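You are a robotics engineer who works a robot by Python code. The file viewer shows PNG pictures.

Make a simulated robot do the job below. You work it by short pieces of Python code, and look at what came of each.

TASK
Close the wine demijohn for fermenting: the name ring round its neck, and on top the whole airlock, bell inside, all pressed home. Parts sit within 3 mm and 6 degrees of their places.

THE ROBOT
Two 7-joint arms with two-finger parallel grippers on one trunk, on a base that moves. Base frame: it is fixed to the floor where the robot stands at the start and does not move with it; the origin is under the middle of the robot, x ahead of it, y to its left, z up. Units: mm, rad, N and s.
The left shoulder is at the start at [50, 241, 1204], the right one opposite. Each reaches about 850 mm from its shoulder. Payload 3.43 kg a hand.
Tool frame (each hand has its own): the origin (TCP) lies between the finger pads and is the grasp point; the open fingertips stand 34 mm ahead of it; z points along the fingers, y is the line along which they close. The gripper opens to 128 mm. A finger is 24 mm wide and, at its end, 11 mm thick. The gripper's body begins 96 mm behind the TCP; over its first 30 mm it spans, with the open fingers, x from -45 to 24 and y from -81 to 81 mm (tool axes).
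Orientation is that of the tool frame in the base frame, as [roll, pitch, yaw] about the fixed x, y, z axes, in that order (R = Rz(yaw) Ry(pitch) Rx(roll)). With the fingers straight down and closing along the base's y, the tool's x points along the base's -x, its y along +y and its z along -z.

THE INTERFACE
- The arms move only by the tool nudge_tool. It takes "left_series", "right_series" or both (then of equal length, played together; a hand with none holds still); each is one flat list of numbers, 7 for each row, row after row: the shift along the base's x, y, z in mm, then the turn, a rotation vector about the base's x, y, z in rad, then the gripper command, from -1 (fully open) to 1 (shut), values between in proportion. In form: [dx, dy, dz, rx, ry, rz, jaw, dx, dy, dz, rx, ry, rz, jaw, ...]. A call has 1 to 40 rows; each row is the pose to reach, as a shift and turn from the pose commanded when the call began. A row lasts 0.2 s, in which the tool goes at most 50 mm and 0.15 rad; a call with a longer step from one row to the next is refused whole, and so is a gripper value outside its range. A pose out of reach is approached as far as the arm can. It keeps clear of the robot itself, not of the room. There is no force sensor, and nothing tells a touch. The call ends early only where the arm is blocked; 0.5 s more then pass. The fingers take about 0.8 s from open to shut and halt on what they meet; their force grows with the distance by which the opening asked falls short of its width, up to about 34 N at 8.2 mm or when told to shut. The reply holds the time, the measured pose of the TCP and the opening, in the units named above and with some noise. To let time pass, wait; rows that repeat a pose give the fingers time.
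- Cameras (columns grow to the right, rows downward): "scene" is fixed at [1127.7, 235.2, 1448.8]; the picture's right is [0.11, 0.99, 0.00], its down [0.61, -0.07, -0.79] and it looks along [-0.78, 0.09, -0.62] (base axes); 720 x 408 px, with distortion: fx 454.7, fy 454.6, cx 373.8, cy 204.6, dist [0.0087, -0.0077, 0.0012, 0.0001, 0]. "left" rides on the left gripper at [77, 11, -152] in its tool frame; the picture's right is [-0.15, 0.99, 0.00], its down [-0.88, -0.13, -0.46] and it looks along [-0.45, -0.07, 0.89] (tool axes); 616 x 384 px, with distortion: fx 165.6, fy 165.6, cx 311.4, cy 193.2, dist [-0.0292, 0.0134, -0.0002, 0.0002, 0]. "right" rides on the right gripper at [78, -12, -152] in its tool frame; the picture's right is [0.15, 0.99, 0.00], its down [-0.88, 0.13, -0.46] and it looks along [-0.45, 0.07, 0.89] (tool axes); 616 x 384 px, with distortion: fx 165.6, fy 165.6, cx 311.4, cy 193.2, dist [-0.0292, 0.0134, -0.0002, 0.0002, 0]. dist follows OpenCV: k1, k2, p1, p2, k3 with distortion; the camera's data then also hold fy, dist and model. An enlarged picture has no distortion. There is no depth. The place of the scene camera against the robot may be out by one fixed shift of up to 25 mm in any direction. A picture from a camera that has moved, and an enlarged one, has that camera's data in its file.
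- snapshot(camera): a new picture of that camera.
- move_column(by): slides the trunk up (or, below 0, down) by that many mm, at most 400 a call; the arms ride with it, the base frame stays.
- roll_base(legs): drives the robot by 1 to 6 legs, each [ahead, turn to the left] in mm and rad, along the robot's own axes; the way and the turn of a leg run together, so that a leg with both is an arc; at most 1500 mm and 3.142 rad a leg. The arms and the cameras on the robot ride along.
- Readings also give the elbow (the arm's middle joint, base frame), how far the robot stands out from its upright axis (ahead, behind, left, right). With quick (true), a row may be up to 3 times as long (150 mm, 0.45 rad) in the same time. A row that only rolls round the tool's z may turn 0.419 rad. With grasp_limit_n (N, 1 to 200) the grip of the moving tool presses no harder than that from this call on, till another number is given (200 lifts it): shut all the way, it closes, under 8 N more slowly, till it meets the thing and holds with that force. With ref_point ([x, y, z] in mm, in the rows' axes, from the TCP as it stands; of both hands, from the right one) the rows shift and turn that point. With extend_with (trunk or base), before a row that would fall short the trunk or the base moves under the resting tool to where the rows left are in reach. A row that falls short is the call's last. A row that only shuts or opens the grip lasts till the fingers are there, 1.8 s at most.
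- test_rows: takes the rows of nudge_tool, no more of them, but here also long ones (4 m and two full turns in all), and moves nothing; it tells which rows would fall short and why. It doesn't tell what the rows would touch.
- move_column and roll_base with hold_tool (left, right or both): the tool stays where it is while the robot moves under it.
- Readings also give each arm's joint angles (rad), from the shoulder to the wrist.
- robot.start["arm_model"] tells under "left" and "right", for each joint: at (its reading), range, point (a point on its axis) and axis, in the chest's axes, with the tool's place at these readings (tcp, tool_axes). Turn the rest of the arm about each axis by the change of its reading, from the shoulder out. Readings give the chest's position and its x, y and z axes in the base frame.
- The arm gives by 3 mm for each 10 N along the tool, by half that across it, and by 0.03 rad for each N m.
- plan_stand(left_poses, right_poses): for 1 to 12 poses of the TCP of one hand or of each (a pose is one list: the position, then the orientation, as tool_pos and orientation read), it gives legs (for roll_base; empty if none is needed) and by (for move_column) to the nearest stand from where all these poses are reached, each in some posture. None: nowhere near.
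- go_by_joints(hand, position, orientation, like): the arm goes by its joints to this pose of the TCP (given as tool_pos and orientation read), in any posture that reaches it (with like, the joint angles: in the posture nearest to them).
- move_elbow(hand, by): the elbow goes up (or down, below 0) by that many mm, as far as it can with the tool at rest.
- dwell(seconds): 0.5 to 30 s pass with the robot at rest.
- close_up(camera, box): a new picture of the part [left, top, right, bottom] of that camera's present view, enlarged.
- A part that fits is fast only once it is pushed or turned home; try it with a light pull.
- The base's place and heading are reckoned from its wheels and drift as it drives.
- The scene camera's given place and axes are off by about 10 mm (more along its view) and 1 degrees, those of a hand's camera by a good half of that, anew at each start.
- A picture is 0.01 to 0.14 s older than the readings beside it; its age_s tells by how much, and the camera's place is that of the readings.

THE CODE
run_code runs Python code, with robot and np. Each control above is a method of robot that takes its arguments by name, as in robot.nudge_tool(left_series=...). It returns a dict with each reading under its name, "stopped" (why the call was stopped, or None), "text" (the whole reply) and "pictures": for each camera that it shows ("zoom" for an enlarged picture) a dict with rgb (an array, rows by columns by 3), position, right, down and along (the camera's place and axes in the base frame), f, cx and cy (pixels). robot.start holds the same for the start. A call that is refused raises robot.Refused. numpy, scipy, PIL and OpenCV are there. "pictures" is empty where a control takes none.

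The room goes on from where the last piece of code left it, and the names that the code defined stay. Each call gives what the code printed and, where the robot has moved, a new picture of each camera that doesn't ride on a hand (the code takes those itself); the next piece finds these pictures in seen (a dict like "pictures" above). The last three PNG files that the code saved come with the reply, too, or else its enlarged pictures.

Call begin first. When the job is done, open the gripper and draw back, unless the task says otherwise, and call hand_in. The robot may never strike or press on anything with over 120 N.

Request:
begin()

```text
The code runs in /workdir/runs/start0.
clock: 0.0
left_tool_pos: [270.9, 385.6, 1138.3]
left_orientation: [-3.141, 0.004, -3.14]
left_opening: 127.8
left_joint angles: [0.478, 2.073, -0.091, 2.192, 2.183, -1.637, 0.497]
left_elbow: [-2.9, 513.6, 1342.7]
right_tool_pos: [439.2, 20.8, 1133.4]
right_orientation: [3.141, -0.001, -3.141]
right_opening: 128.3
right_joint angles: [1.848, 0.106, -1.4, 1.368, -1.333, 1.817, -1.827]
right_elbow: [346.7, -253.6, 1292.2]
trunk travel left (down, up): [-375.0, 26.0]
robot x, y, heading: [2.1, 0.3, 0.0]
stands out: [485.0, 280.0, 587.0, 316.0]
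chest position: [-0.3, -1.0, 1204.2]
chest axes: [[1.0, 0.0, 0.0], [0.0, 1.0, 0.0], [0.0, 0.0, 1.0]]
at 0 s; pictures: scene
```

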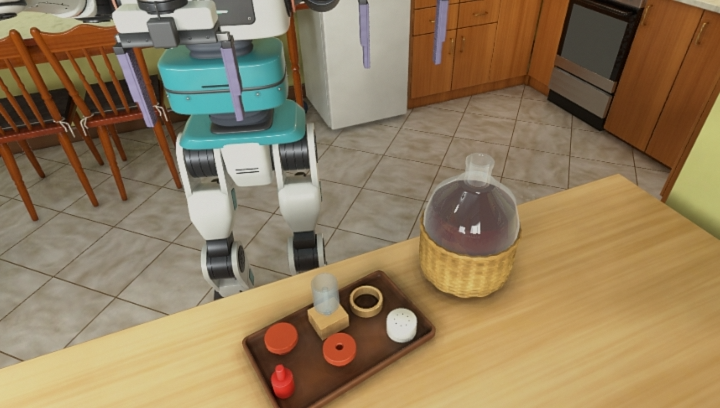

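```python
from PIL import Image
print(robot.start.keys())
print(robot.start['arm_model'])
def save(p,name,scale=1):
    im=Image.fromarray(np.asarray(p['rgb']).astype(np.uint8))
    if scale!=1: im=im.resize((int(im.width*scale),int(im.height*scale)),Image.LANCZOS)
    im.save(name)
r=robot.close_up(camera='scene',box=[235,255,445,408])
z=r['pictures']['zoom'];print({k:v for k,v in z.items() if k!='rgb'}, z['rgb'].shape)
save(z,'a.png')
r=robot.close_up(camera='scene',box=[400,140,540,310])
save(r['pictures']['zoom'],'b.png')
r=robot.snapshot(camera='right'); p=r['pictures']['right']; save(p,'c.png',2)
print({k:v for k,v in p.items() if k!='rgb'})
print(r['text'])
```

```text
dict_keys(['stopped', 'text', 'clock', 'left_tool_pos', 'left_orientation', 'left_opening', 'left_joint angles', 'left_elbow', 'right_tool_pos', 'right_orientation', 'right_opening', 'right_joint angles', 'right_elbow', 'trunk travel left (down, up)', 'robot x, y, heading', 'stands out', 'chest position', 'chest axes', 'pictures', 'arm_model'])
{'left': {'at': [0.47909, 2.07397, -0.09023, 2.19248, 2.18323, -1.63712, 0.4969], 'range': [[-1.15192, 2.96706], [-0.40143, 2.56563], [-2.56563, 2.56563], [0.03491, 2.51327], [-2.86234, 2.86234], [-2.00713, 2.00713], [-3.00197, 3.00197]], 'point': [[50.0, 176.7, 0.0], [50.0, 241.1, 0.0], [29.3, 322.6, 39.8], [-0.5, 513.6, 140.4], [90.8, 482.8, 158.4], [269.9, 385.9, 172.0], [269.9, 385.9, 117.0]], 'axis': [[0.0, -1.0, 0.0], [0.8874, 0.0, 0.4609], [0.2223, -0.8761, -0.4279], [0.3222, 0.4802, -0.8158], [-0.8775, 0.4749, -0.067], [-0.4759, -0.8795, -0.001], [-0.0011, -0.0005, 1.0]], 'slides': [False, False, False, False, False, False, False], 'tcp': [270.1, 386.0, -64.0], 'tool_axes': [[-1.0, -0.0009, -0.0011], [-0.0009, 1.0, 0.0005], [0.0011, 0.0005, -1.0]]},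 'right': {'at': [1.84848, 0.10716, -1.39923, 1.36869, -1.33326, 1.81689, -1.82719], 'range': [[-1.15192, 2.96706], [-0.40143, 2.56563], [-2.56563, 2.56563], [0.03491, 2.51327], [-2.86234, 2.86234], [-2.00713, 2.00713], [-3.00197, 3.00197]], 'point': [[50.0, -176.8, 0.0], [50.0, -241.2, 0.0], [138.9, -251.1, 25.4], [347.5, -254.7, 88.4], [389.6, -170.6, 116.3], [439.6, 20.8, 166.1], [439.6, 20.8, 111.1]], 'axis': [[0.0, -1.0, 0.0], [0.2742, 0.0, -0.9617], [0.9562, -0.1069, 0.2726], [-0.2877, -0.1698, 0.9425], [0.2452, 0.9383, 0.2439], [-0.9675, 0.2529, -0.0001], [0.0002, 0.0003, -1.0]], 'slides': [False, False, False, False, False, False, False], 'tcp': [439.6, 20.8, -69.9], 'tool_axes': [[-1.0, -0.0006, -0.0002], [-0.0006, 1.0, 0.0003], [0.0002, 0.0003, -1.0]]}}
{'position': array([1127.7,  235.2, 1448.8]), 'right': array([0.113 , 0.9936, 0.    ]), 'down': array([ 0.613 , -0.0697, -0.787 ]), 'along': array([-0.782 ,  0.0889, -0.6169]), 'f': 1226.7, 'cx': 450.9, 'cy': -135.9, 'age_s': 0.107} (411, 720, 3)
{'position': array([ 363.5,    9.4, 1285.7]), 'right': array([-1.465e-01,  9.892e-01, -5.000e-04]), 'down': array([0.8804, 0.1307, 0.4558]), 'along': array([ 0.4511,  0.0664, -0.89  ]), 'f': 165.6, 'cx': 311.4, 'cy': 193.2, 'fy': 165.6, 'dist': array([-0.0292,  0.0134, -0.0002,  0.0002,  0.    ]), 'model': 'radial', 'age_s': 0.038}
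taken
at 0 s; pictures: a.png, b.png, c.png
```

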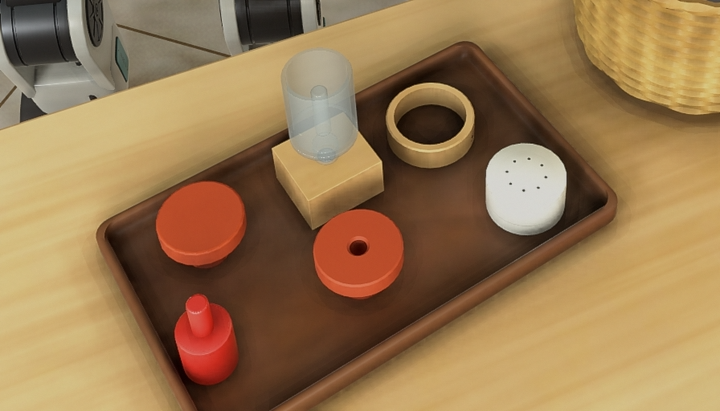

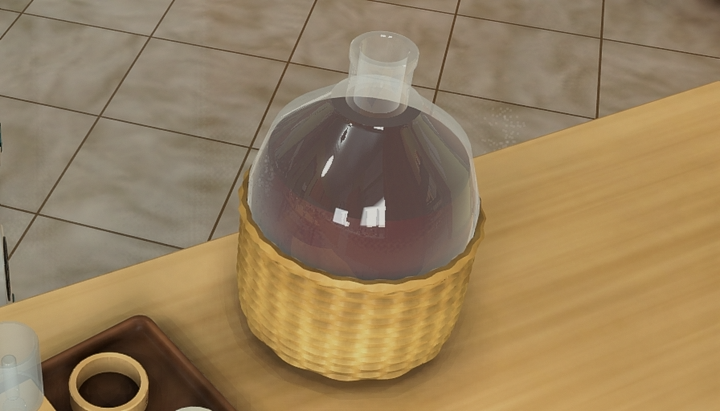

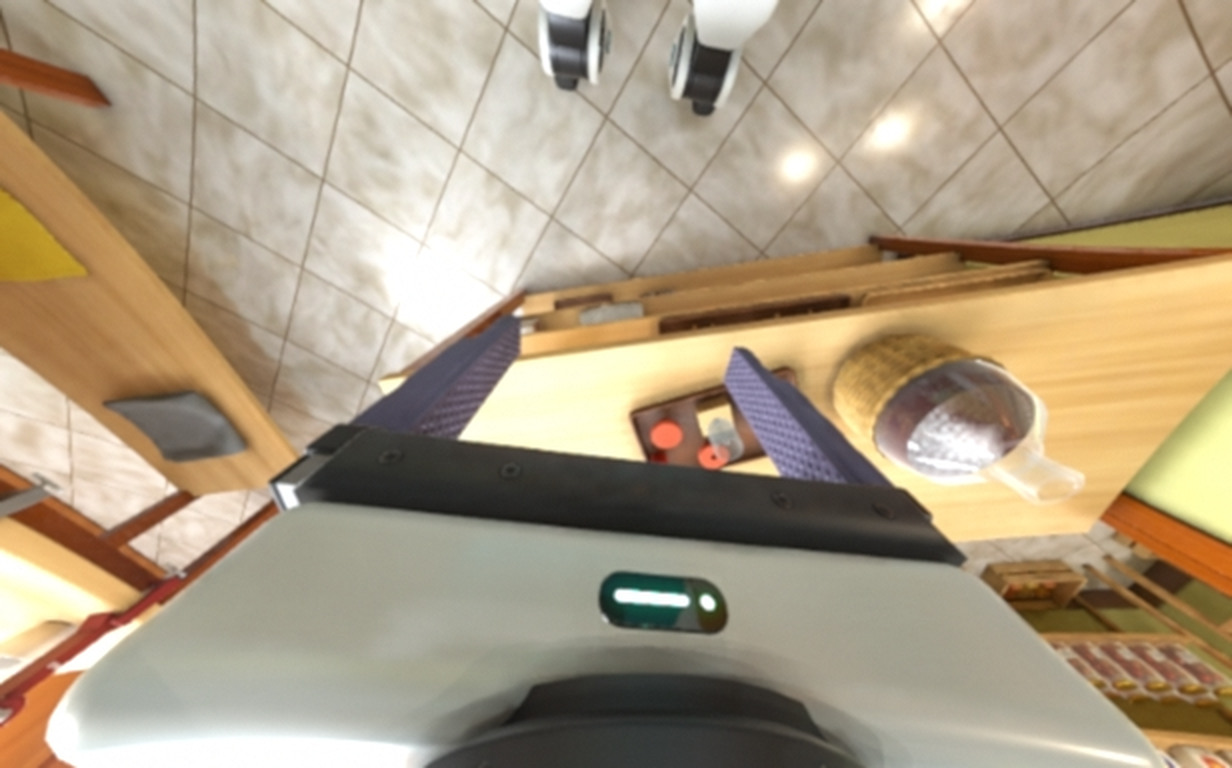

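```python
def zoom(cam,box,name=None):
    r=robot.close_up(camera=cam,box=[int(b) for b in box]); z=r['pictures']['zoom']
    if name: save(z,name)
    return z
zs1=zoom('scene',[290,265,410,345],'a.png')
zs2=zoom('scene',[255,315,375,405],'b.png')
zs3=zoom('scene',[420,140,540,208],'c.png')
for z in (zs1,zs2,zs3): print({k:v for k,v in z.items() if k!='rgb'}, z['rgb'].shape)
```

```text
{'position': array([1127.7,  235.2, 1448.8]), 'right': array([0.113 , 0.9936, 0.    ]), 'down': array([ 0.613 , -0.0697, -0.787 ]), 'along': array([-0.782 ,  0.0889, -0.6169]), 'f': 2341.4, 'cx': 482.4, 'cy': -310.6, 'age_s': 0.107} (411, 720, 3)
{'position': array([1127.7,  235.2, 1448.8]), 'right': array([0.113 , 0.9936, 0.    ]), 'down': array([ 0.613 , -0.0697, -0.787 ]), 'along': array([-0.782 ,  0.0889, -0.6169]), 'f': 2087.5, 'cx': 629.4, 'cy': -506.1, 'age_s': 0.107} (411, 720, 3)
{'position': array([1127.7,  235.2, 1448.8]), 'right': array([0.113 , 0.9936, 0.    ]), 'down': array([ 0.613 , -0.0697, -0.787 ]), 'along': array([-0.782 ,  0.0889, -0.6169]), 'f': 2731.6, 'cx': -277.8, 'cy': 389.6, 'age_s': 0.107} (411, 720, 3)
at 0 s; pictures: a.png, b.png, c.png
```

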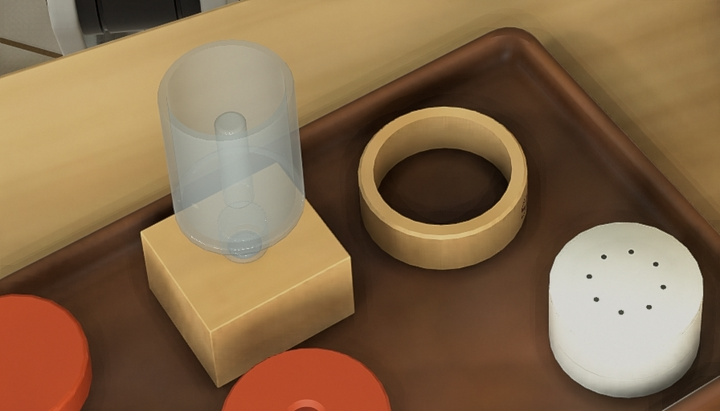

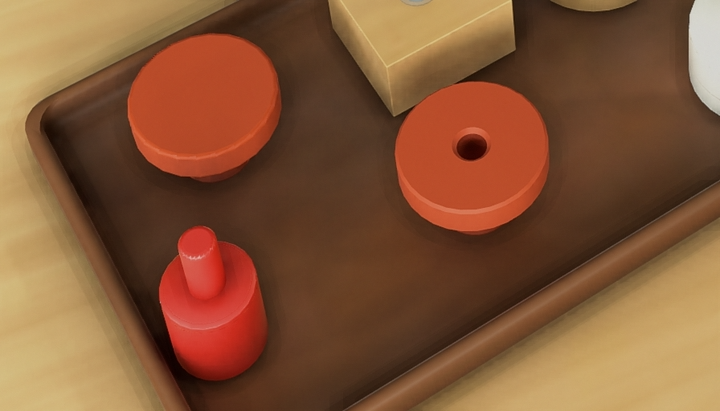

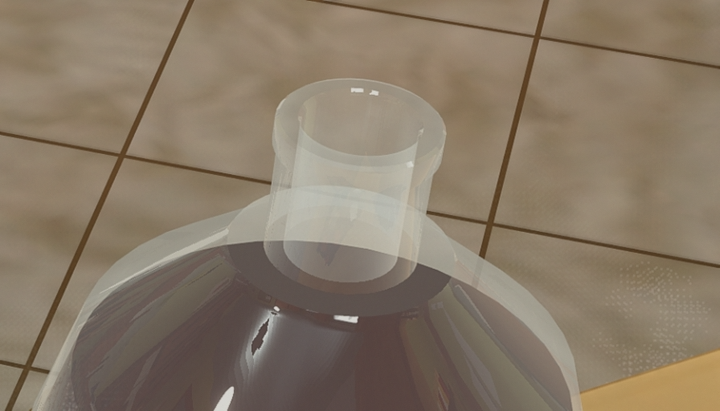

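```python
import cv2, pickle
from scipy.spatial.transform import Rotation as Rot
np.set_printoptions(precision=3,suppress=True)
def ray(p,u,v):
    f=p['f']; fy=p.get('fy',f)
    if p.get('dist') is not None:
        K=np.array([[f,0,p['cx']],[0,fy,p['cy']],[0,0,1.]])
        x,y=cv2.undistortPoints(np.array([[[u,v]]],float),K,np.array(p['dist'],float))[0,0]
    else:
        x,y=(u-p['cx'])/f,(v-p['cy'])/fy
    d=x*np.array(p['right'])+y*np.array(p['down'])+np.array(p['along'])
    return np.array(p['position'],float),d/np.linalg.norm(d)
def proj(p,X):
    X=np.atleast_2d(np.array(X,float))-np.array(p['position'])
    c=np.stack([X@np.array(p['right']),X@np.array(p['down']),X@np.array(p['along'])],1)
    f=p['f']; fy=p.get('fy',f)
    K=np.array([[f,0,p['cx']],[0,fy,p['cy']],[0,0,1.]])
    d=np.array(p['dist'],float) if p.get('dist') is not None else np.zeros(5)
    return cv2.projectPoints(c,np.zeros(3),np.zeros(3),K,d)[0][:,0]
def onz(p,u,v,z):
    o,d=ray(p,u,v); return o+d*(z-o[2])/d[2]
def tri(obs):
    A=np.zeros((3,3));b=np.zeros(3);rs=[]
    for p,u,v in obs:
        o,d=ray(p,u,v);M=np.eye(3)-np.outer(d,d);A+=M;b+=M@o;rs.append((o,M))
    X=np.linalg.solve(A,b)
    return X,[round(float(np.linalg.norm(M@(X-o))),1) for o,M in rs]
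pr=p
pl=robot.snapshot(camera='left')['pictures']['left']; save(pl,'a.png',2)
zr=zoom('right',[300,170,420,250],'b.png')
zr2=zoom('right',[410,155,560,265],'c.png')
```

```text
at 0 s; pictures: a.png, b.png, c.png
```

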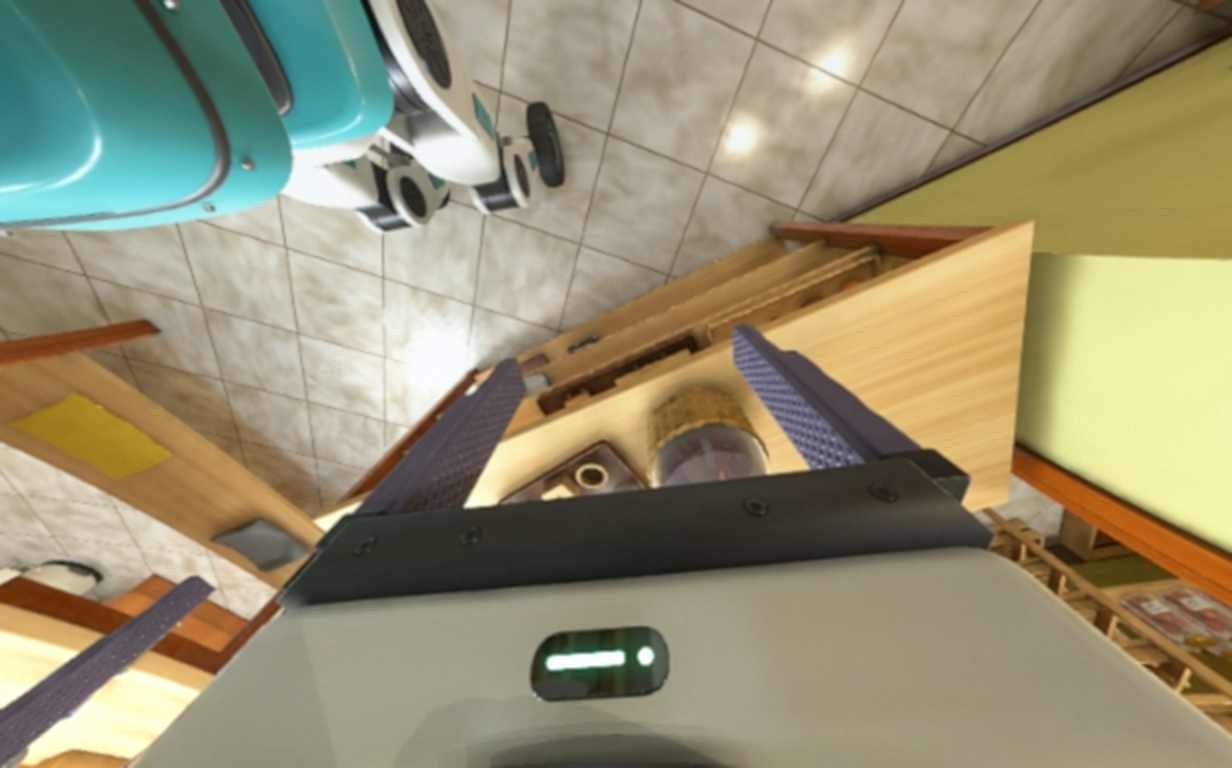

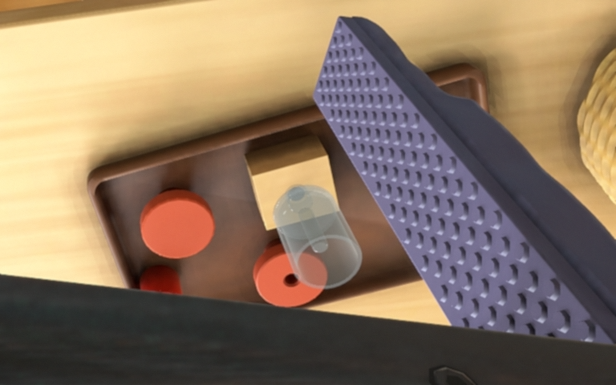

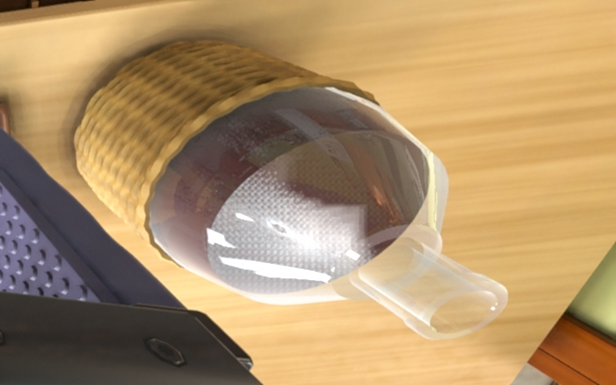

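```python
print('bored',tri([(zs2,471,144),(zr,290,280)]))
print('solid',tri([(zs2,203,95),(zr,175,228)]))
print('body top',tri([(zs1,227,90),(zr,328,261)]))
print('neck',tri([(zs3,360,123),(zr2,465,309)]))
print('block corner',tri([(zs1,141,232),(zr,249,175)]))
zl=zoom('left',[260,205,340,255],'a.png')
```

```text
bored (array([703.456, 223.76 , 835.14 ]), [6.0, 6.0])
solid (array([671.299, 132.017, 833.861]), [5.7, 5.7])
body top (array([632.578, 208.257, 906.312]), [4.7, 4.7])
neck (array([ 532.348,  471.719, 1047.85 ]), [6.7, 6.7])
block corner (array([623.13 , 173.812, 831.252]), [6.1, 6.1])
at 0 s; pictures: a.png
```

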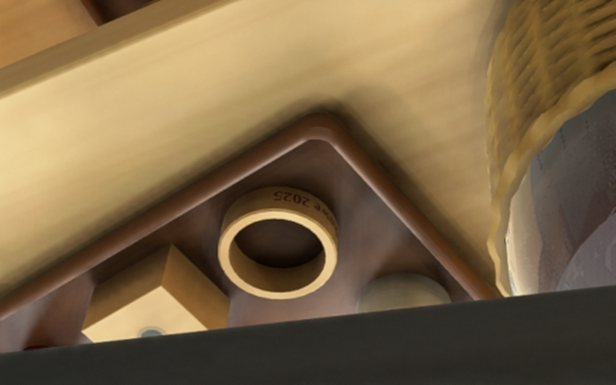

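```python
S0=robot.start['pictures']['scene']
for uv in [(0,369),(215,300),(420,238),(620,175),(720,245)]: print(uv,onz(S0,*uv,795))
print('edge r',[onz(pr,u/2,v/2,795) for u,v in [(530,355),(870,305),(1200,260)]])
print('edge l',[onz(pl,u/2,v/2,795) for u,v in [(510,435),(700,353),(1033,222)]])
print('ring',tri([(zs1,442,170),(zl,277,254)]))
print('cap',onz(zs1,626,280,830),'bell',onz(zs2,197,243,865))
dn=[np.pi,0,np.pi]
poses=[[750,130,850]+dn,[703,223,830]+dn,[632,208,880]+dn,[680,350,820]+dn,[532,472,1220]+dn,[532,472,1030]+dn,[750,130,1000]+dn]
print(robot.plan_stand(left_poses=poses))
```

```text
(0, 369) [ 652.479 -310.263  795.   ]
(215, 300) [547.953   7.569 795.   ]
(420, 238) [424.65  414.184 795.   ]
(620, 175) [247.842 964.094 795.   ]
(720, 245) [ 515.616 1032.896  795.   ]
edge r [array([ 578.353, -108.341,  795.   ]), array([422.804, 391.474, 795.   ]), array([307.543, 790.901, 795.   ])]
edge l [array([515.912, 141.12 , 795.   ]), array([404.973, 492.073, 795.   ]), array([279.542, 947.095, 795.   ])]
ring (array([604.146, 280.428, 829.675]), [0.5, 0.5])
cap [656.858 335.567 830.   ] bell [747.661 143.069 865.   ]
{'stopped': None, 'text': 'legs: [[0.0, -0.321], [237.2, 0.0], [0.0, 0.321]]\nby: 0.0', 'legs': [[0.0, -0.321], [237.2, 0.0], [0.0, 0.321]], 'by': 0.0, 'pictures': {}}
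at 0 s; pictures: scene
```

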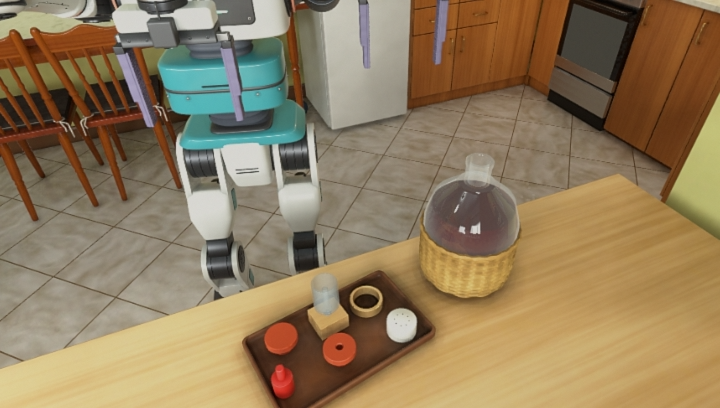

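```python
z1=zoom('scene',[140,100,360,320],'a.png')
z2=zoom('right',[240,0,420,90],'b.png')
z3=zoom('left',[120,0,320,130],'c.png')
```

```text
at 0 s; pictures: a.png, b.png, c.png
```

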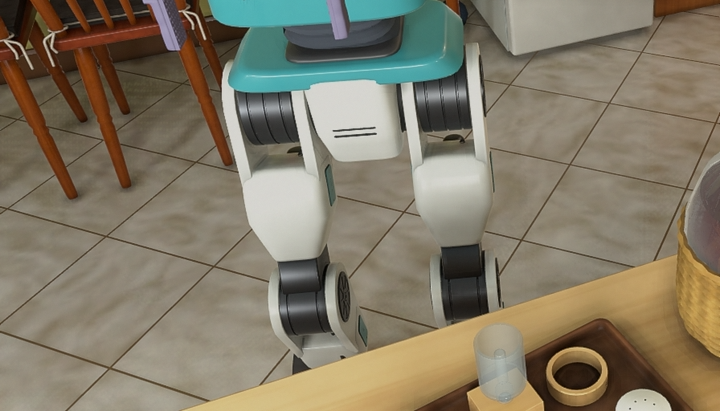

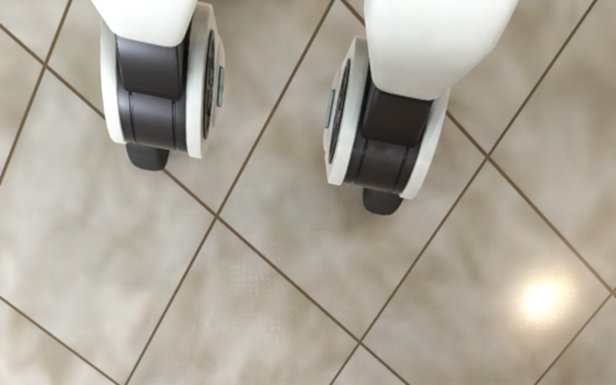

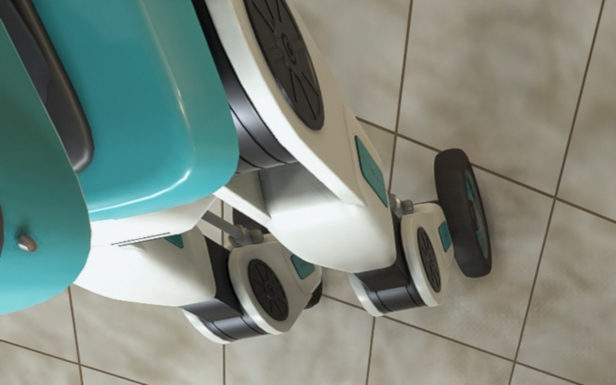

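```python
print('knee R',tri([(z1,307,322),(z2,152,138)]))
print('knee L',tri([(z1,470,305),(z2,375,178)]))
print('wheel front R',onz(z2,147,170,100),'L',onz(z2,382,213,100))
print(onz(z3,475,277,100),onz(z3,445,150,100))
```

```text
knee R (array([ 122.468, -124.327,  435.247]), [9.5, 9.5])
knee L (array([117.705, 138.411, 435.218]), [10.7, 10.7])
wheel front R [  70.711 -195.256  100.   ] L [ 68.398 197.886 100.   ]
[ 78.386 195.671 100.   ] [-134.207  188.969  100.   ]
at 0 s; pictures: none, as the robot has not moved
```

```python
r=robot.roll_base(legs=[[0,0.181],[261,0],[0,0.115]])
print(r['text'])
```

```text
clock: 3.5
left_tool_pos: [407.0, 496.5, 1139.1]
left_orientation: [-3.139, 0.003, -2.841]
left_opening: 127.8
left_joint angles: [0.478, 2.073, -0.089, 2.194, 2.183, -1.637, 0.497]
left_elbow: [109.6, 538.3, 1344.9]
right_tool_pos: [676.9, 198.3, 1133.6]
right_orientation: [3.141, 0.001, -2.841]
right_opening: 128.3
right_joint angles: [1.848, 0.106, -1.4, 1.368, -1.333, 1.817, -1.827]
right_elbow: [668.8, -90.3, 1293.7]
trunk travel left (down, up): [-375.0, 26.0]
robot x, y, heading: [261.8, 46.7, 0.304]
stands out: [485.0, 280.0, 587.0, 316.0]
chest position: [262.4, 48.2, 1203.5]
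chest axes: [[0.9552, 0.2959, 0.0001], [-0.2959, 0.9552, -0.0002], [-0.0002, 0.0002, 1.0]]
at 3 s; pictures: scene
```

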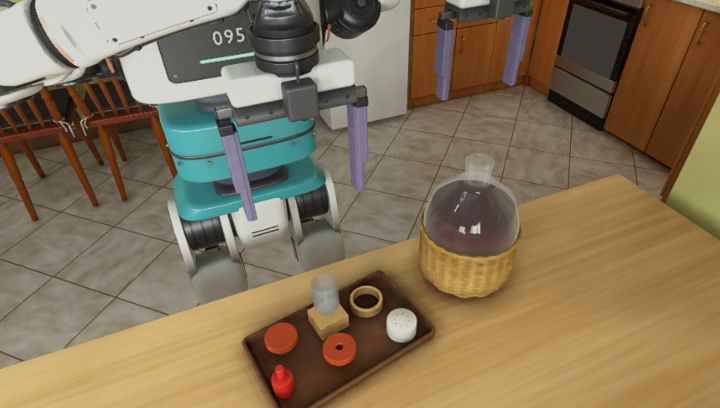

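```python
st=r
JAW={'left':-1.0,'right':-1.0}
def upd(r):
    global st
    if 'left_tool_pos' in r: st=r
    if r.get('stopped'): print('STOPPED:',r['stopped'])
    return r
def pos(h): return np.array(st[h+'_tool_pos'],float)
def rot(h): return Rot.from_euler('xyz',st[h+'_orientation'])
def Rdown(yaw): return Rot.from_euler('xyz',[np.pi,0,np.pi+yaw])
def jaw_for(w): return float(np.clip(1-2*w/128,-1,1))
def rows_for(h,d,rv,jaw,step=30,astep=0.1,n=None):
    if n is None: n=int(max(1,np.ceil(np.linalg.norm(d)/step),np.ceil(np.linalg.norm(rv)/astep)))
    out=[]
    for i in range(1,n+1):
        s=i/n; out+=list(np.array(d,float)*s)+list(np.array(rv,float)*s)+[jaw]
    return [float(x) for x in out]
def nudge(h,d=(0,0,0),rv=(0,0,0),jaw=None,step=30,astep=0.1,hold=0,**kw):
    if jaw is not None: JAW[h]=jaw
    rows=rows_for(h,d,rv,JAW[h],step,astep)
    rows+=rows[-7:]*hold
    r=robot.nudge_tool(**{h+'_series':rows},**kw)
    return upd(r)
def goto(h,p=None,R=None,**kw):
    d=np.zeros(3) if p is None else np.array(p,float)-pos(h)
    rv=np.zeros(3) if R is None else (R*rot(h).inv()).as_rotvec()
    return nudge(h,d,rv,**kw)
def test(h,p=None,R=None):
    d=np.zeros(3) if p is None else np.array(p,float)-pos(h)
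    rv=np.zeros(3) if R is None else (R*rot(h).inv()).as_rotvec()
    return robot.test_rows(**{h+'_series':rows_for(h,d,rv,JAW[h])})['text']
def show(h): print(h,pos(h),np.array(st[h+'_orientation']),'open',st[h+'_opening'],'q',st[h+'_joint angles'],'elbow',st[h+'_elbow'],'chest',st['chest position'])
def snap(cam,name=None,scale=2):
    r=robot.snapshot(camera=cam); p=r['pictures'][cam]
    if name: save(p,name,scale)
    return p
def zat(cam,X,half,name=None,p=None):
    """enlarged picture round world point X; half = half width in raw pixels"""
    p=p or snap(cam)
    u,v=proj(p,X)[0]; H,W=p['rgb'].shape[:2]; hh=half*H/W
    u=np.clip(u,half,W-half); v=np.clip(v,hh,H-hh)
    return zoom(cam,[round(u-half),round(v-hh),round(u+half),round(v+hh)],name)
p1=snap('right','a.png')
z=zat('right',[670,230,820],75,'b.png',p1)
p2=snap('left','c.png')
```

```text
at 3 s; pictures: a.png, b.png, c.png
```

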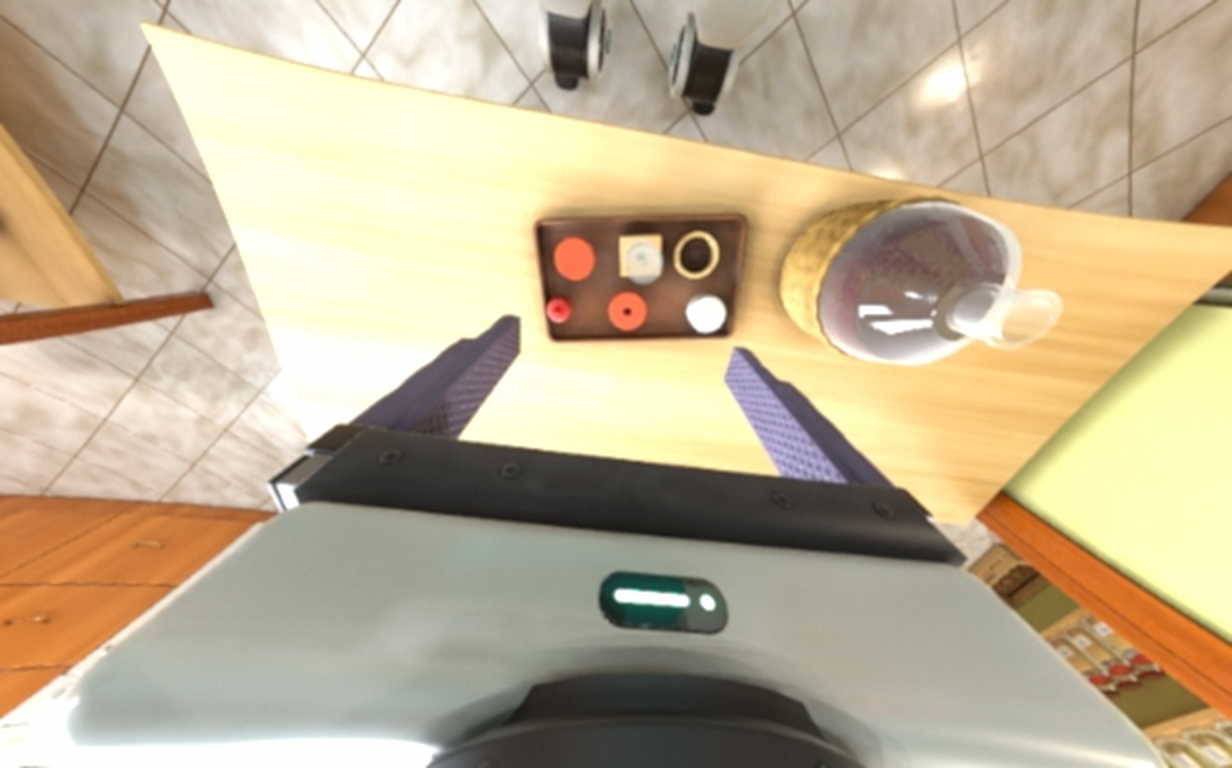

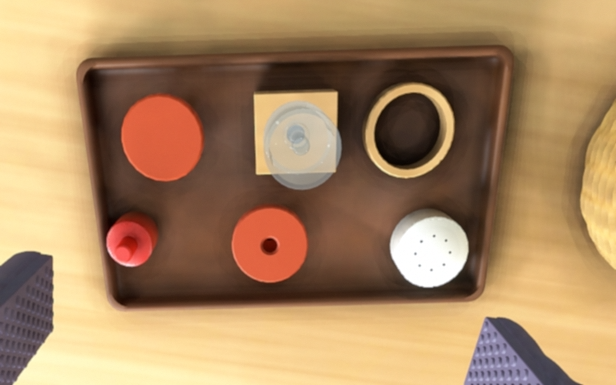

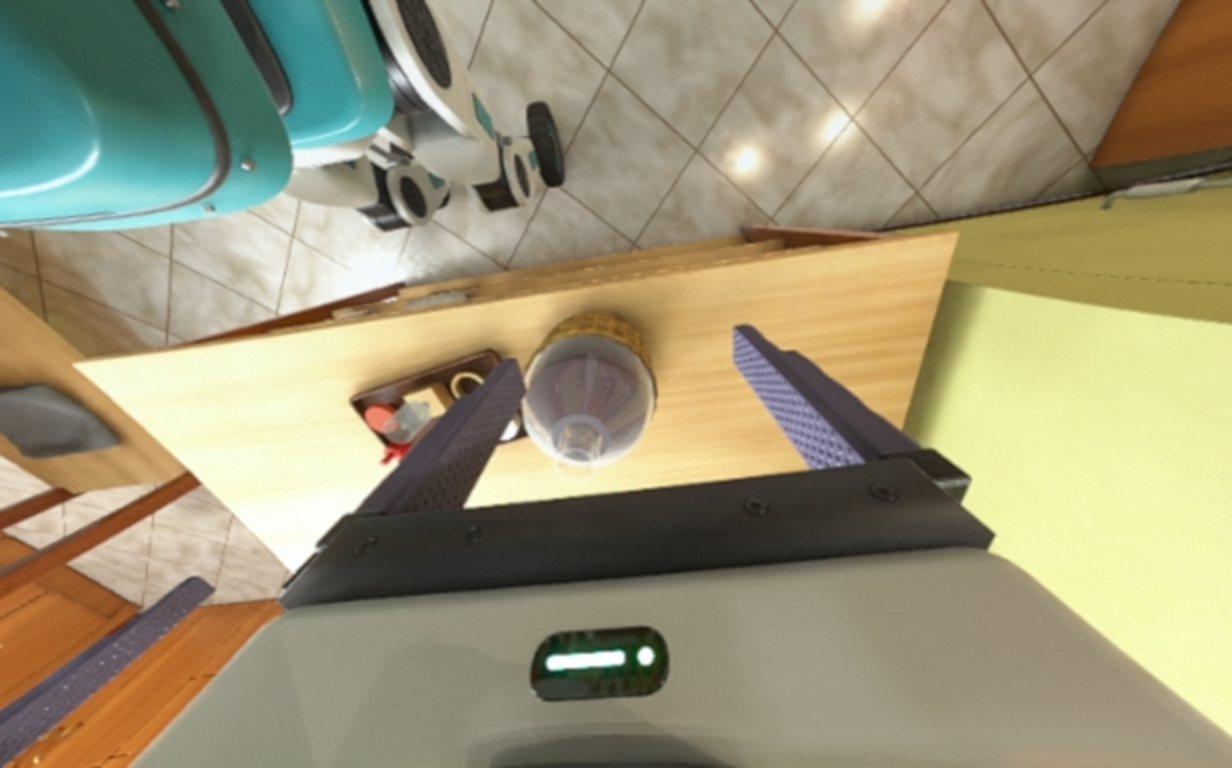

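```python
zR0=z
print(test('right',[620,-130,1133],Rdown(0.3)))
goto('right',[620,-130,1133],Rdown(0.3)); show('right')
print(test('left',[600,250,1139],Rdown(0.3)))
goto('left',[560,330,1160],Rdown(0.3)); show('left')
print(test('left',[680,240,1000],Rdown(0.3)))
```

```text
every row is in reach
right [ 621.8 -131.7 1132. ] [ 3.137  0.002 -2.84 ] open 128.3 q [1.99, 1.222, -1.356, 2.272, -1.044, 1.918, -1.983] elbow [575.3, -409.1, 1256.3] chest [262.8, 49.4, 1201.6]
left hand would fall short: row 11 (row 11: joint 2 at its end (1 is at the shoulder); short by 19.0 mm and 0.0 rad; another posture of the arm reaches the last pose; with extend_with the robot looks for a place from which the rows are in reach)
left [ 558.8  326.9 1159.9] [ 3.137  0.001 -2.84 ] open 127.8 q [-0.518, 2.48, 0.948, 1.95, 2.337, -1.454, 0.979] elbow [316.6, 502.7, 1419.1] chest [261.7, 47.5, 1203.6]
left hand would fall short: row 5, 6, 7, 8 (row 5: joint 1, 2 at its end (1 is at the shoulder); short by 18.0 mm and 0.0 rad; another posture of the arm reaches the last pose; with extend_with the robot looks for a place from which the rows are in reach)
at 8 s; pictures: scene
```

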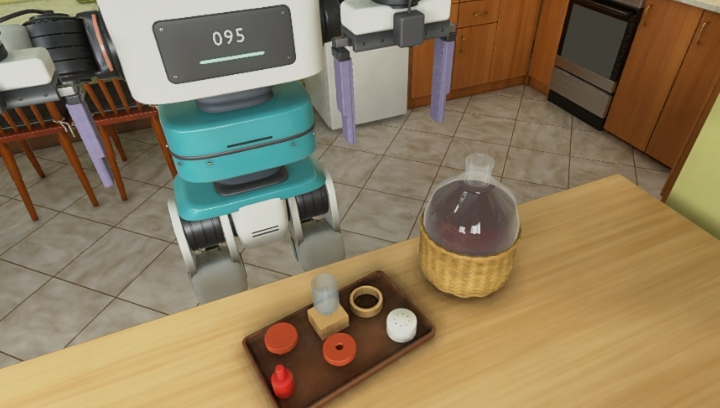

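```python
from scipy.optimize import least_squares
AM=robot.start['arm_model']
def fk(h,q,full=False):
    m=AM[h]; R=np.eye(3); t=np.zeros(3); pts=[]
    for i in range(7):
        a=np.array(m['axis'][i]); a=a/np.linalg.norm(a); p=np.array(m['point'][i])
        pts.append(R@p+t)
        Ri=Rot.from_rotvec(a*(q[i]-m['at'][i])).as_matrix(); ti=p-Ri@p
        t=R@ti+t; R=R@Ri
    C=np.array(st['chest axes']).T; c=np.array(st['chest position'])
    P=C@(R@np.array(m['tcp'])+t)+c; RR=C@R@np.array(m['tool_axes']).T
    if full: return P,RR,[C@p+c for p in pts]
    return P,RR
print(fk('left',st['left_joint angles'])[0],pos('left'))
def ik(h,p,R,q0,w=0.0):
    lo,hi=np.array(AM[h]['range']).T
    def f(q):
        P,RR=fk(h,q)
        return np.r_[(P-p),300*(Rot.from_matrix(RR)*R.inv()).as_rotvec(),1.0*((q-(lo+hi)/2)/((hi-lo)/2))**4]
    s=least_squares(f,np.clip(q0,lo+.01,hi-.01),bounds=(lo,hi))
    return s.x,np.linalg.norm(s.fun[:6]),np.min(np.minimum(s.x-lo,hi-s.x))
rng=np.random.default_rng(0)
lo,hi=np.array(AM['left']['range']).T
for P in ([680,240,1000],[532,472,1200]):
    sols=[]
    for k in range(25):
        q,e,mg=ik('left',np.array(P),Rdown(0.3),rng.uniform(lo,hi))
        if e<2 and not any(np.abs(q-s).max()<0.1 for s in sols):
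            sols.append(q); print(P,q,round(e,2),round(mg,2),fk('left',q,True)[2][3])
```

```text
[ 557.998  327.327 1161.088] [ 558.8  326.9 1159.9]
[680, 240, 1000] [ 1.823  0.366 -1.792  1.637 -1.342  1.43  -1.914] 0.0 0.58 [ 485.795  466.549 1273.38 ]
[680, 240, 1000] [ 1.801  0.37  -1.763  1.636  1.779 -1.452  1.232] 0.0 0.56 [ 486.449  467.895 1267.432]
[532, 472, 1200] [ 2.818 -0.401  2.44   1.779  0.52   1.386  2.402] 0.01 0.0 [ 372.476  219.924 1474.105]
[532, 472, 1200] [ 2.469  1.048 -1.946  1.779  2.083 -1.889  0.729] 0.0 0.12 [ 268.479  573.472 1332.795]
[532, 472, 1200] [ 2.461  1.05  -1.935  1.779 -1.062  1.893 -2.409] 0.0 0.11 [ 269.042  573.957 1331.6  ]
at 8 s; pictures: none, as the robot has not moved
```

```python
print(test('left',[560,330,1220]))
goto('left',[560,330,1220]); show('left')
q,e,mg=ik('left',np.array([640,290,1200]),Rdown(0.3),np.array([2.2,0.6,-1.8,1.7,1.9,-1.7,1.0])); print(q,e,mg)
q0=np.array(st['left_joint angles'])
for s in np.linspace(0,1,9):
    P,RR,pts=fk('left',q0+(q-q0)*s,True); print(P,RR[:,2],pts[3])
```

```text
every row is in reach
left [ 559.9  332.2 1220.8] [-3.142  0.001 -2.839] open 127.8 q [-0.504, 2.48, 1.058, 1.801, 2.384, -1.637, 0.946] elbow [314.1, 497.6, 1424.9] chest [261.9, 47.6, 1203.9]
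[ 2.279  0.478 -1.8    1.549  2.189 -1.702  1.039] 0.002684862740167276 0.30486380108514766
[ 558.851  331.88  1221.624] [ 0.002 -0.    -1.   ] [ 311.889  500.558 1422.701]
[ 530.259  444.977 1257.899] [ 0.17  -0.077 -0.982] [ 212.121  532.971 1399.073]
[ 493.907  517.953 1250.266] [ 0.32  -0.232 -0.919] [ 148.889  560.049 1334.46 ]
[ 491.168  540.07  1213.09 ] [ 0.406 -0.428 -0.807] [ 140.084  582.823 1255.844]
[ 528.262  511.098 1180.713] [ 0.377 -0.611 -0.696] [ 184.665  598.589 1195.762]
[ 578.795  442.911 1172.408] [ 0.235 -0.708 -0.666] [ 262.889  601.412 1179.517]
[ 614.375  361.406 1179.638] [ 0.064 -0.65  -0.757] [ 344.253  584.476 1215.417]
[ 630.313  301.215 1186.599] [-0.03  -0.402 -0.915] [ 399.362  543.135 1292.358]
[ 640.     290.    1199.998] [ 0.  0. -1.] [ 410.294  477.197 1385.173]
at 9 s; pictures: scene
```

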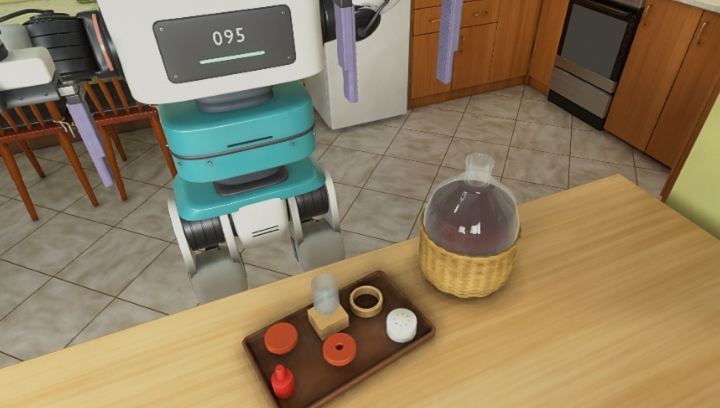

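```python
try:
    r=upd(robot.go_by_joints(hand='left',position=[640,290,1210],orientation=[float(x) for x in Rdown(0.3).as_euler('xyz')],like=[float(x) for x in q]))
    print(r['text'])
except robot.Refused as e: print('refused',e)
```

```text
refused it found no way there; nothing moved
at 9 s; pictures: scene
```

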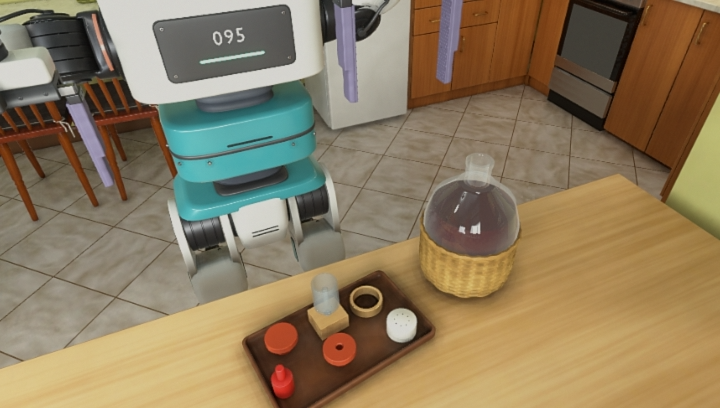

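```python
print(test('left',[470,540,1200]))
goto('left',[470,540,1200]); show('left')
q,e,mg=ik('left',np.array([520,490,1190]),Rdown(0.3),np.array([2.4,1.0,-1.9,1.7,2.0,-1.8,0.7])); print(q,e,mg)
q0=np.array(st['left_joint angles'])
for s in np.linspace(0,1,7):
    P,RR,pts=fk('left',q0+(q-q0)*s,True); print(P,RR[:,2],pts[3])
```

```text
every row is in reach
left [ 471.4  540.8 1200.1] [-3.137  0.    -2.842] open 127.8 q [-0.136, 1.979, 0.606, 1.799, 2.096, -1.881, 0.468] elbow [190.4, 571.7, 1334.0] chest [261.8, 47.7, 1204.0]
[ 2.465  1.118 -1.947  1.805  2.043 -1.908  0.695] 0.0048217369089610124 0.09889632354370193
[ 469.834  540.308 1199.599] [ 0.001 -0.003 -1.   ] [ 188.099  570.453 1333.979]
[ 436.424  567.802 1179.611] [ 0.079 -0.124 -0.989] [ 144.132  575.93  1290.533]
[ 437.387  563.954 1150.144] [ 0.135 -0.262 -0.956] [ 139.838  585.109 1241.169]
[ 465.06   538.188 1133.206] [ 0.133 -0.354 -0.926] [ 169.362  595.649 1210.634]
[ 498.027  505.546 1136.779] [ 0.084 -0.347 -0.934] [ 213.878  602.295 1214.88 ]
[ 519.1    484.509 1156.736] [ 0.03  -0.22  -0.975] [ 249.149  598.996 1255.162]
[ 520.003  489.999 1189.997] [-0. -0. -1.] [ 254.657  581.265 1318.061]
at 11 s; pictures: scene
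```

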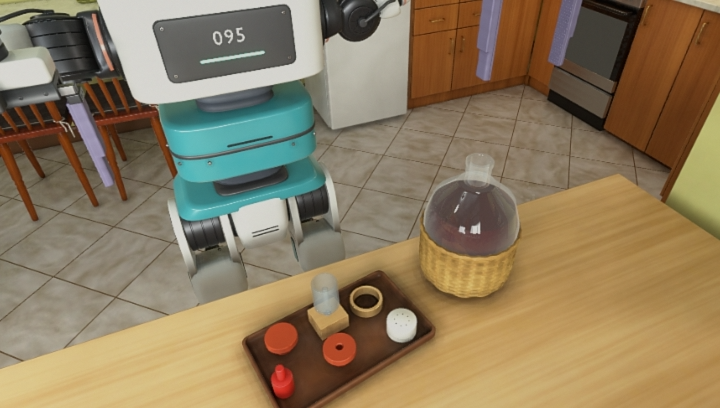

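```python
tgt=np.array([500,590,1200.])
q,e,mg=ik('left',tgt,Rdown(0.3),np.array([2.4,1.0,-1.9,1.7,2.0,-1.8,0.7])); print(q,e,mg)
q0=np.array(st['left_joint angles'])
for s in np.linspace(0,1,7):
    P,RR,pts=fk('left',q0+(q-q0)*s,True); print(P,RR[:,2],pts[3])
try:
    r=upd(robot.go_by_joints(hand='left',position=list(map(float,tgt)),orientation=[float(x) for x in Rdown(0.3).as_euler('xyz')],like=[float(x) for x in q]))
    print(r['text'])
except robot.Refused as e: print('refused',e)
```

```text
[ 2.539  1.207 -2.048  1.574  1.902 -2.007  0.359] 0.007199581876767451 4.440892098500626e-16
[ 469.834  540.308 1199.599] [ 0.001 -0.003 -1.   ] [ 188.099  570.453 1333.979]
[ 431.623  583.135 1184.702] [ 0.075 -0.101 -0.992] [ 142.324  574.122 1294.361]
[ 424.265  596.321 1154.341] [ 0.13  -0.222 -0.966] [ 133.588  582.122 1247.017]
[ 446.616  588.899 1132.025] [ 0.135 -0.308 -0.942] [ 157.148  592.462 1215.6  ]
[ 479.693  575.207 1131.779] [ 0.093 -0.305 -0.948] [ 195.709  600.3   1215.701]
[ 502.74   571.736 1155.249] [ 0.04  -0.193 -0.98 ] [ 226.548  599.933 1249.041]
[ 500.005  590.    1199.996] [-0. -0. -1.] [ 230.238  587.03  1303.296]
clock: 17.0
left_tool_pos: [500.2, 591.2, 1198.9]
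left_orientation: [-3.135, 0.002, -2.844]
left_opening: 127.8
left_joint angles: [2.51, 1.22, -2.004, 1.578, 1.892, -2.019, 0.361]
left_elbow: [233.4, 588.8, 1300.3]
right_tool_pos: [621.5, -131.3, 1132.1]
right_orientation: [-3.141, 0.0, -2.84]
right_opening: 128.3
right_joint angles: [1.977, 1.22, -1.351, 2.276, -1.049, 1.918, -1.977]
right_elbow: [577.0, -406.4, 1258.5]
trunk travel left (down, up): [-375.0, 26.0]
robot x, y, heading: [261.8, 46.7, 0.304]
stands out: [432.0, 280.0, 587.0, 589.0]
chest position: [263.3, 49.0, 1205.2]
chest axes: [[0.9551, 0.2962, 0.0], [-0.2962, 0.9551, 0.0001], [0.0, -0.0001, 1.0]]
at 17 s; pictures: scene
```

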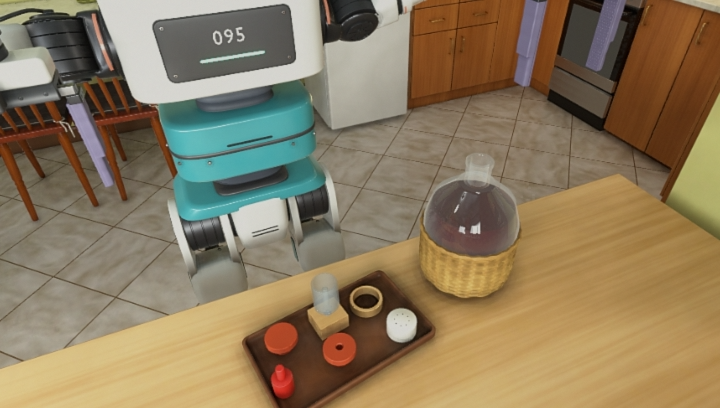

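```python
goto('left',[535,470,1150],Rdown(0.3)); show('left')
for i in range(4):
    r=robot.snapshot(camera='left'); p=r['pictures']['left']; print(list(r.keys()) if i==0 else '',p['position'],p['along'],p['right'])
for i in range(3):
    r=upd(robot.dwell(seconds=0.5)); print(r['left_tool_pos'],r['left_orientation'],r['chest position'],r['left_opening'])
V={}
def view(name,cam,X,half,fn=None):
    p=snap(cam); z=zat(cam,X,half,fn,p); z['tp']=pos(cam) if cam!='scene' else None; z['tR']=rot(cam) if cam!='scene' else None; z['cam']=cam
    z['Lp']=pos('left'); z['LR']=rot('left'); z['Lo']=st['left_opening']
    V[name]=z; return z
view('n1','left',[532,472,1040],50,'a.png')
view('s1','scene',pos('left')+[0,0,-20],90,'b.png')
```

```text
left [ 535.1  468.9 1151.9] [ 3.134 -0.005 -2.846] open 127.8 q [2.45, 1.08, -2.039, 1.887, 2.035, -1.772, 0.752] elbow [266.1, 577.8, 1322.6] chest [262.7, 49.2, 1203.0]
['stopped', 'text', 'taken', 'pictures'] [ 459.   455.  1304.6] [ 0.445  0.075 -0.893] [-0.149  0.989  0.009]
 [ 459.   455.  1304.6] [ 0.445  0.075 -0.893] [-0.149  0.989  0.009]
 [ 459.   455.  1304.6] [ 0.445  0.075 -0.893] [-0.149  0.989  0.009]
 [ 459.   455.  1304.6] [ 0.445  0.075 -0.893] [-0.149  0.989  0.009]
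[535.1, 468.8, 1151.9] [3.134, -0.004, -2.834] [262.6, 49.2, 1203.0] 127.8
[535.1, 468.9, 1152.0] [3.136, -0.004, -2.836] [262.7, 49.2, 1203.0] 127.8
[535.1, 468.9, 1152.0] [3.136, -0.004, -2.836] [262.7, 49.2, 1203.0] 127.8
at 20 s; pictures: scene, a.png, b.png
```

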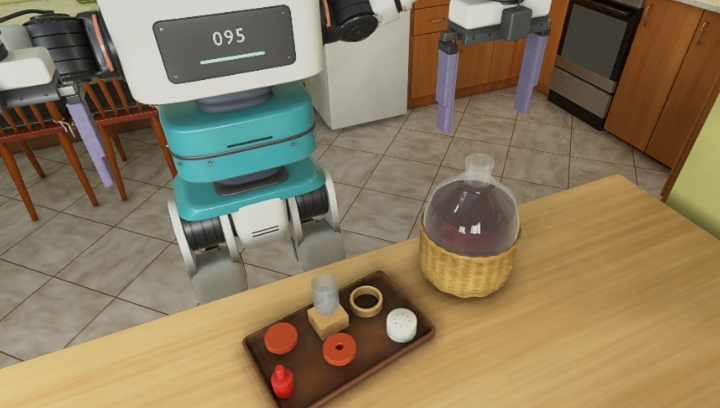

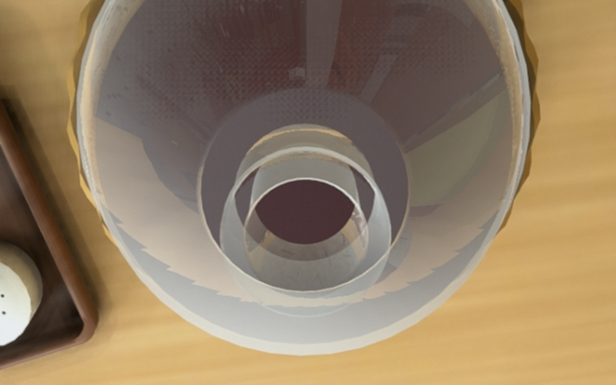

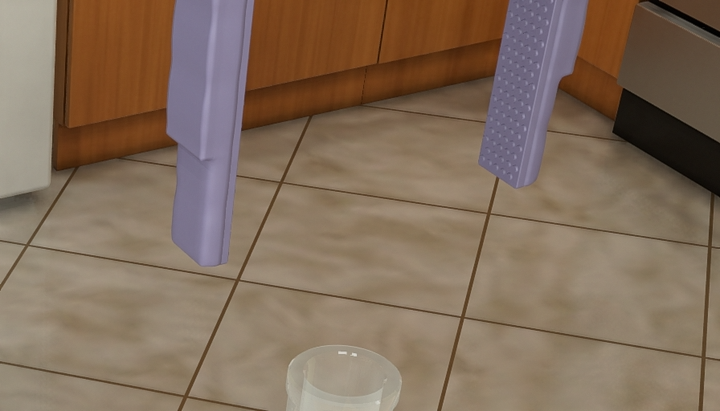

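```python
goto('left',[670,260,1150],Rdown(0.3))
print(test('left',[680,250,1000],Rdown(0.3)))
goto('left',[680,250,1000],Rdown(0.3)); upd(robot.dwell(seconds=0.5)); show('left')
snap('left','a.png')
view('A_cap','left',[640,310,830],51,'b.png')
view('A_bung','left',[670,215,835],51,'c.png')
```

```text
every row is in reach
left [ 680.1  247.  1001.6] [-3.14   0.005 -2.844] open 127.8 q [2.033, 0.318, -2.065, 1.655, 2.002, -1.223, 1.15] elbow [476.3, 449.4, 1330.3] chest [263.4, 47.8, 1205.3]
at 24 s; pictures: scene, a.png, b.png, c.png
```

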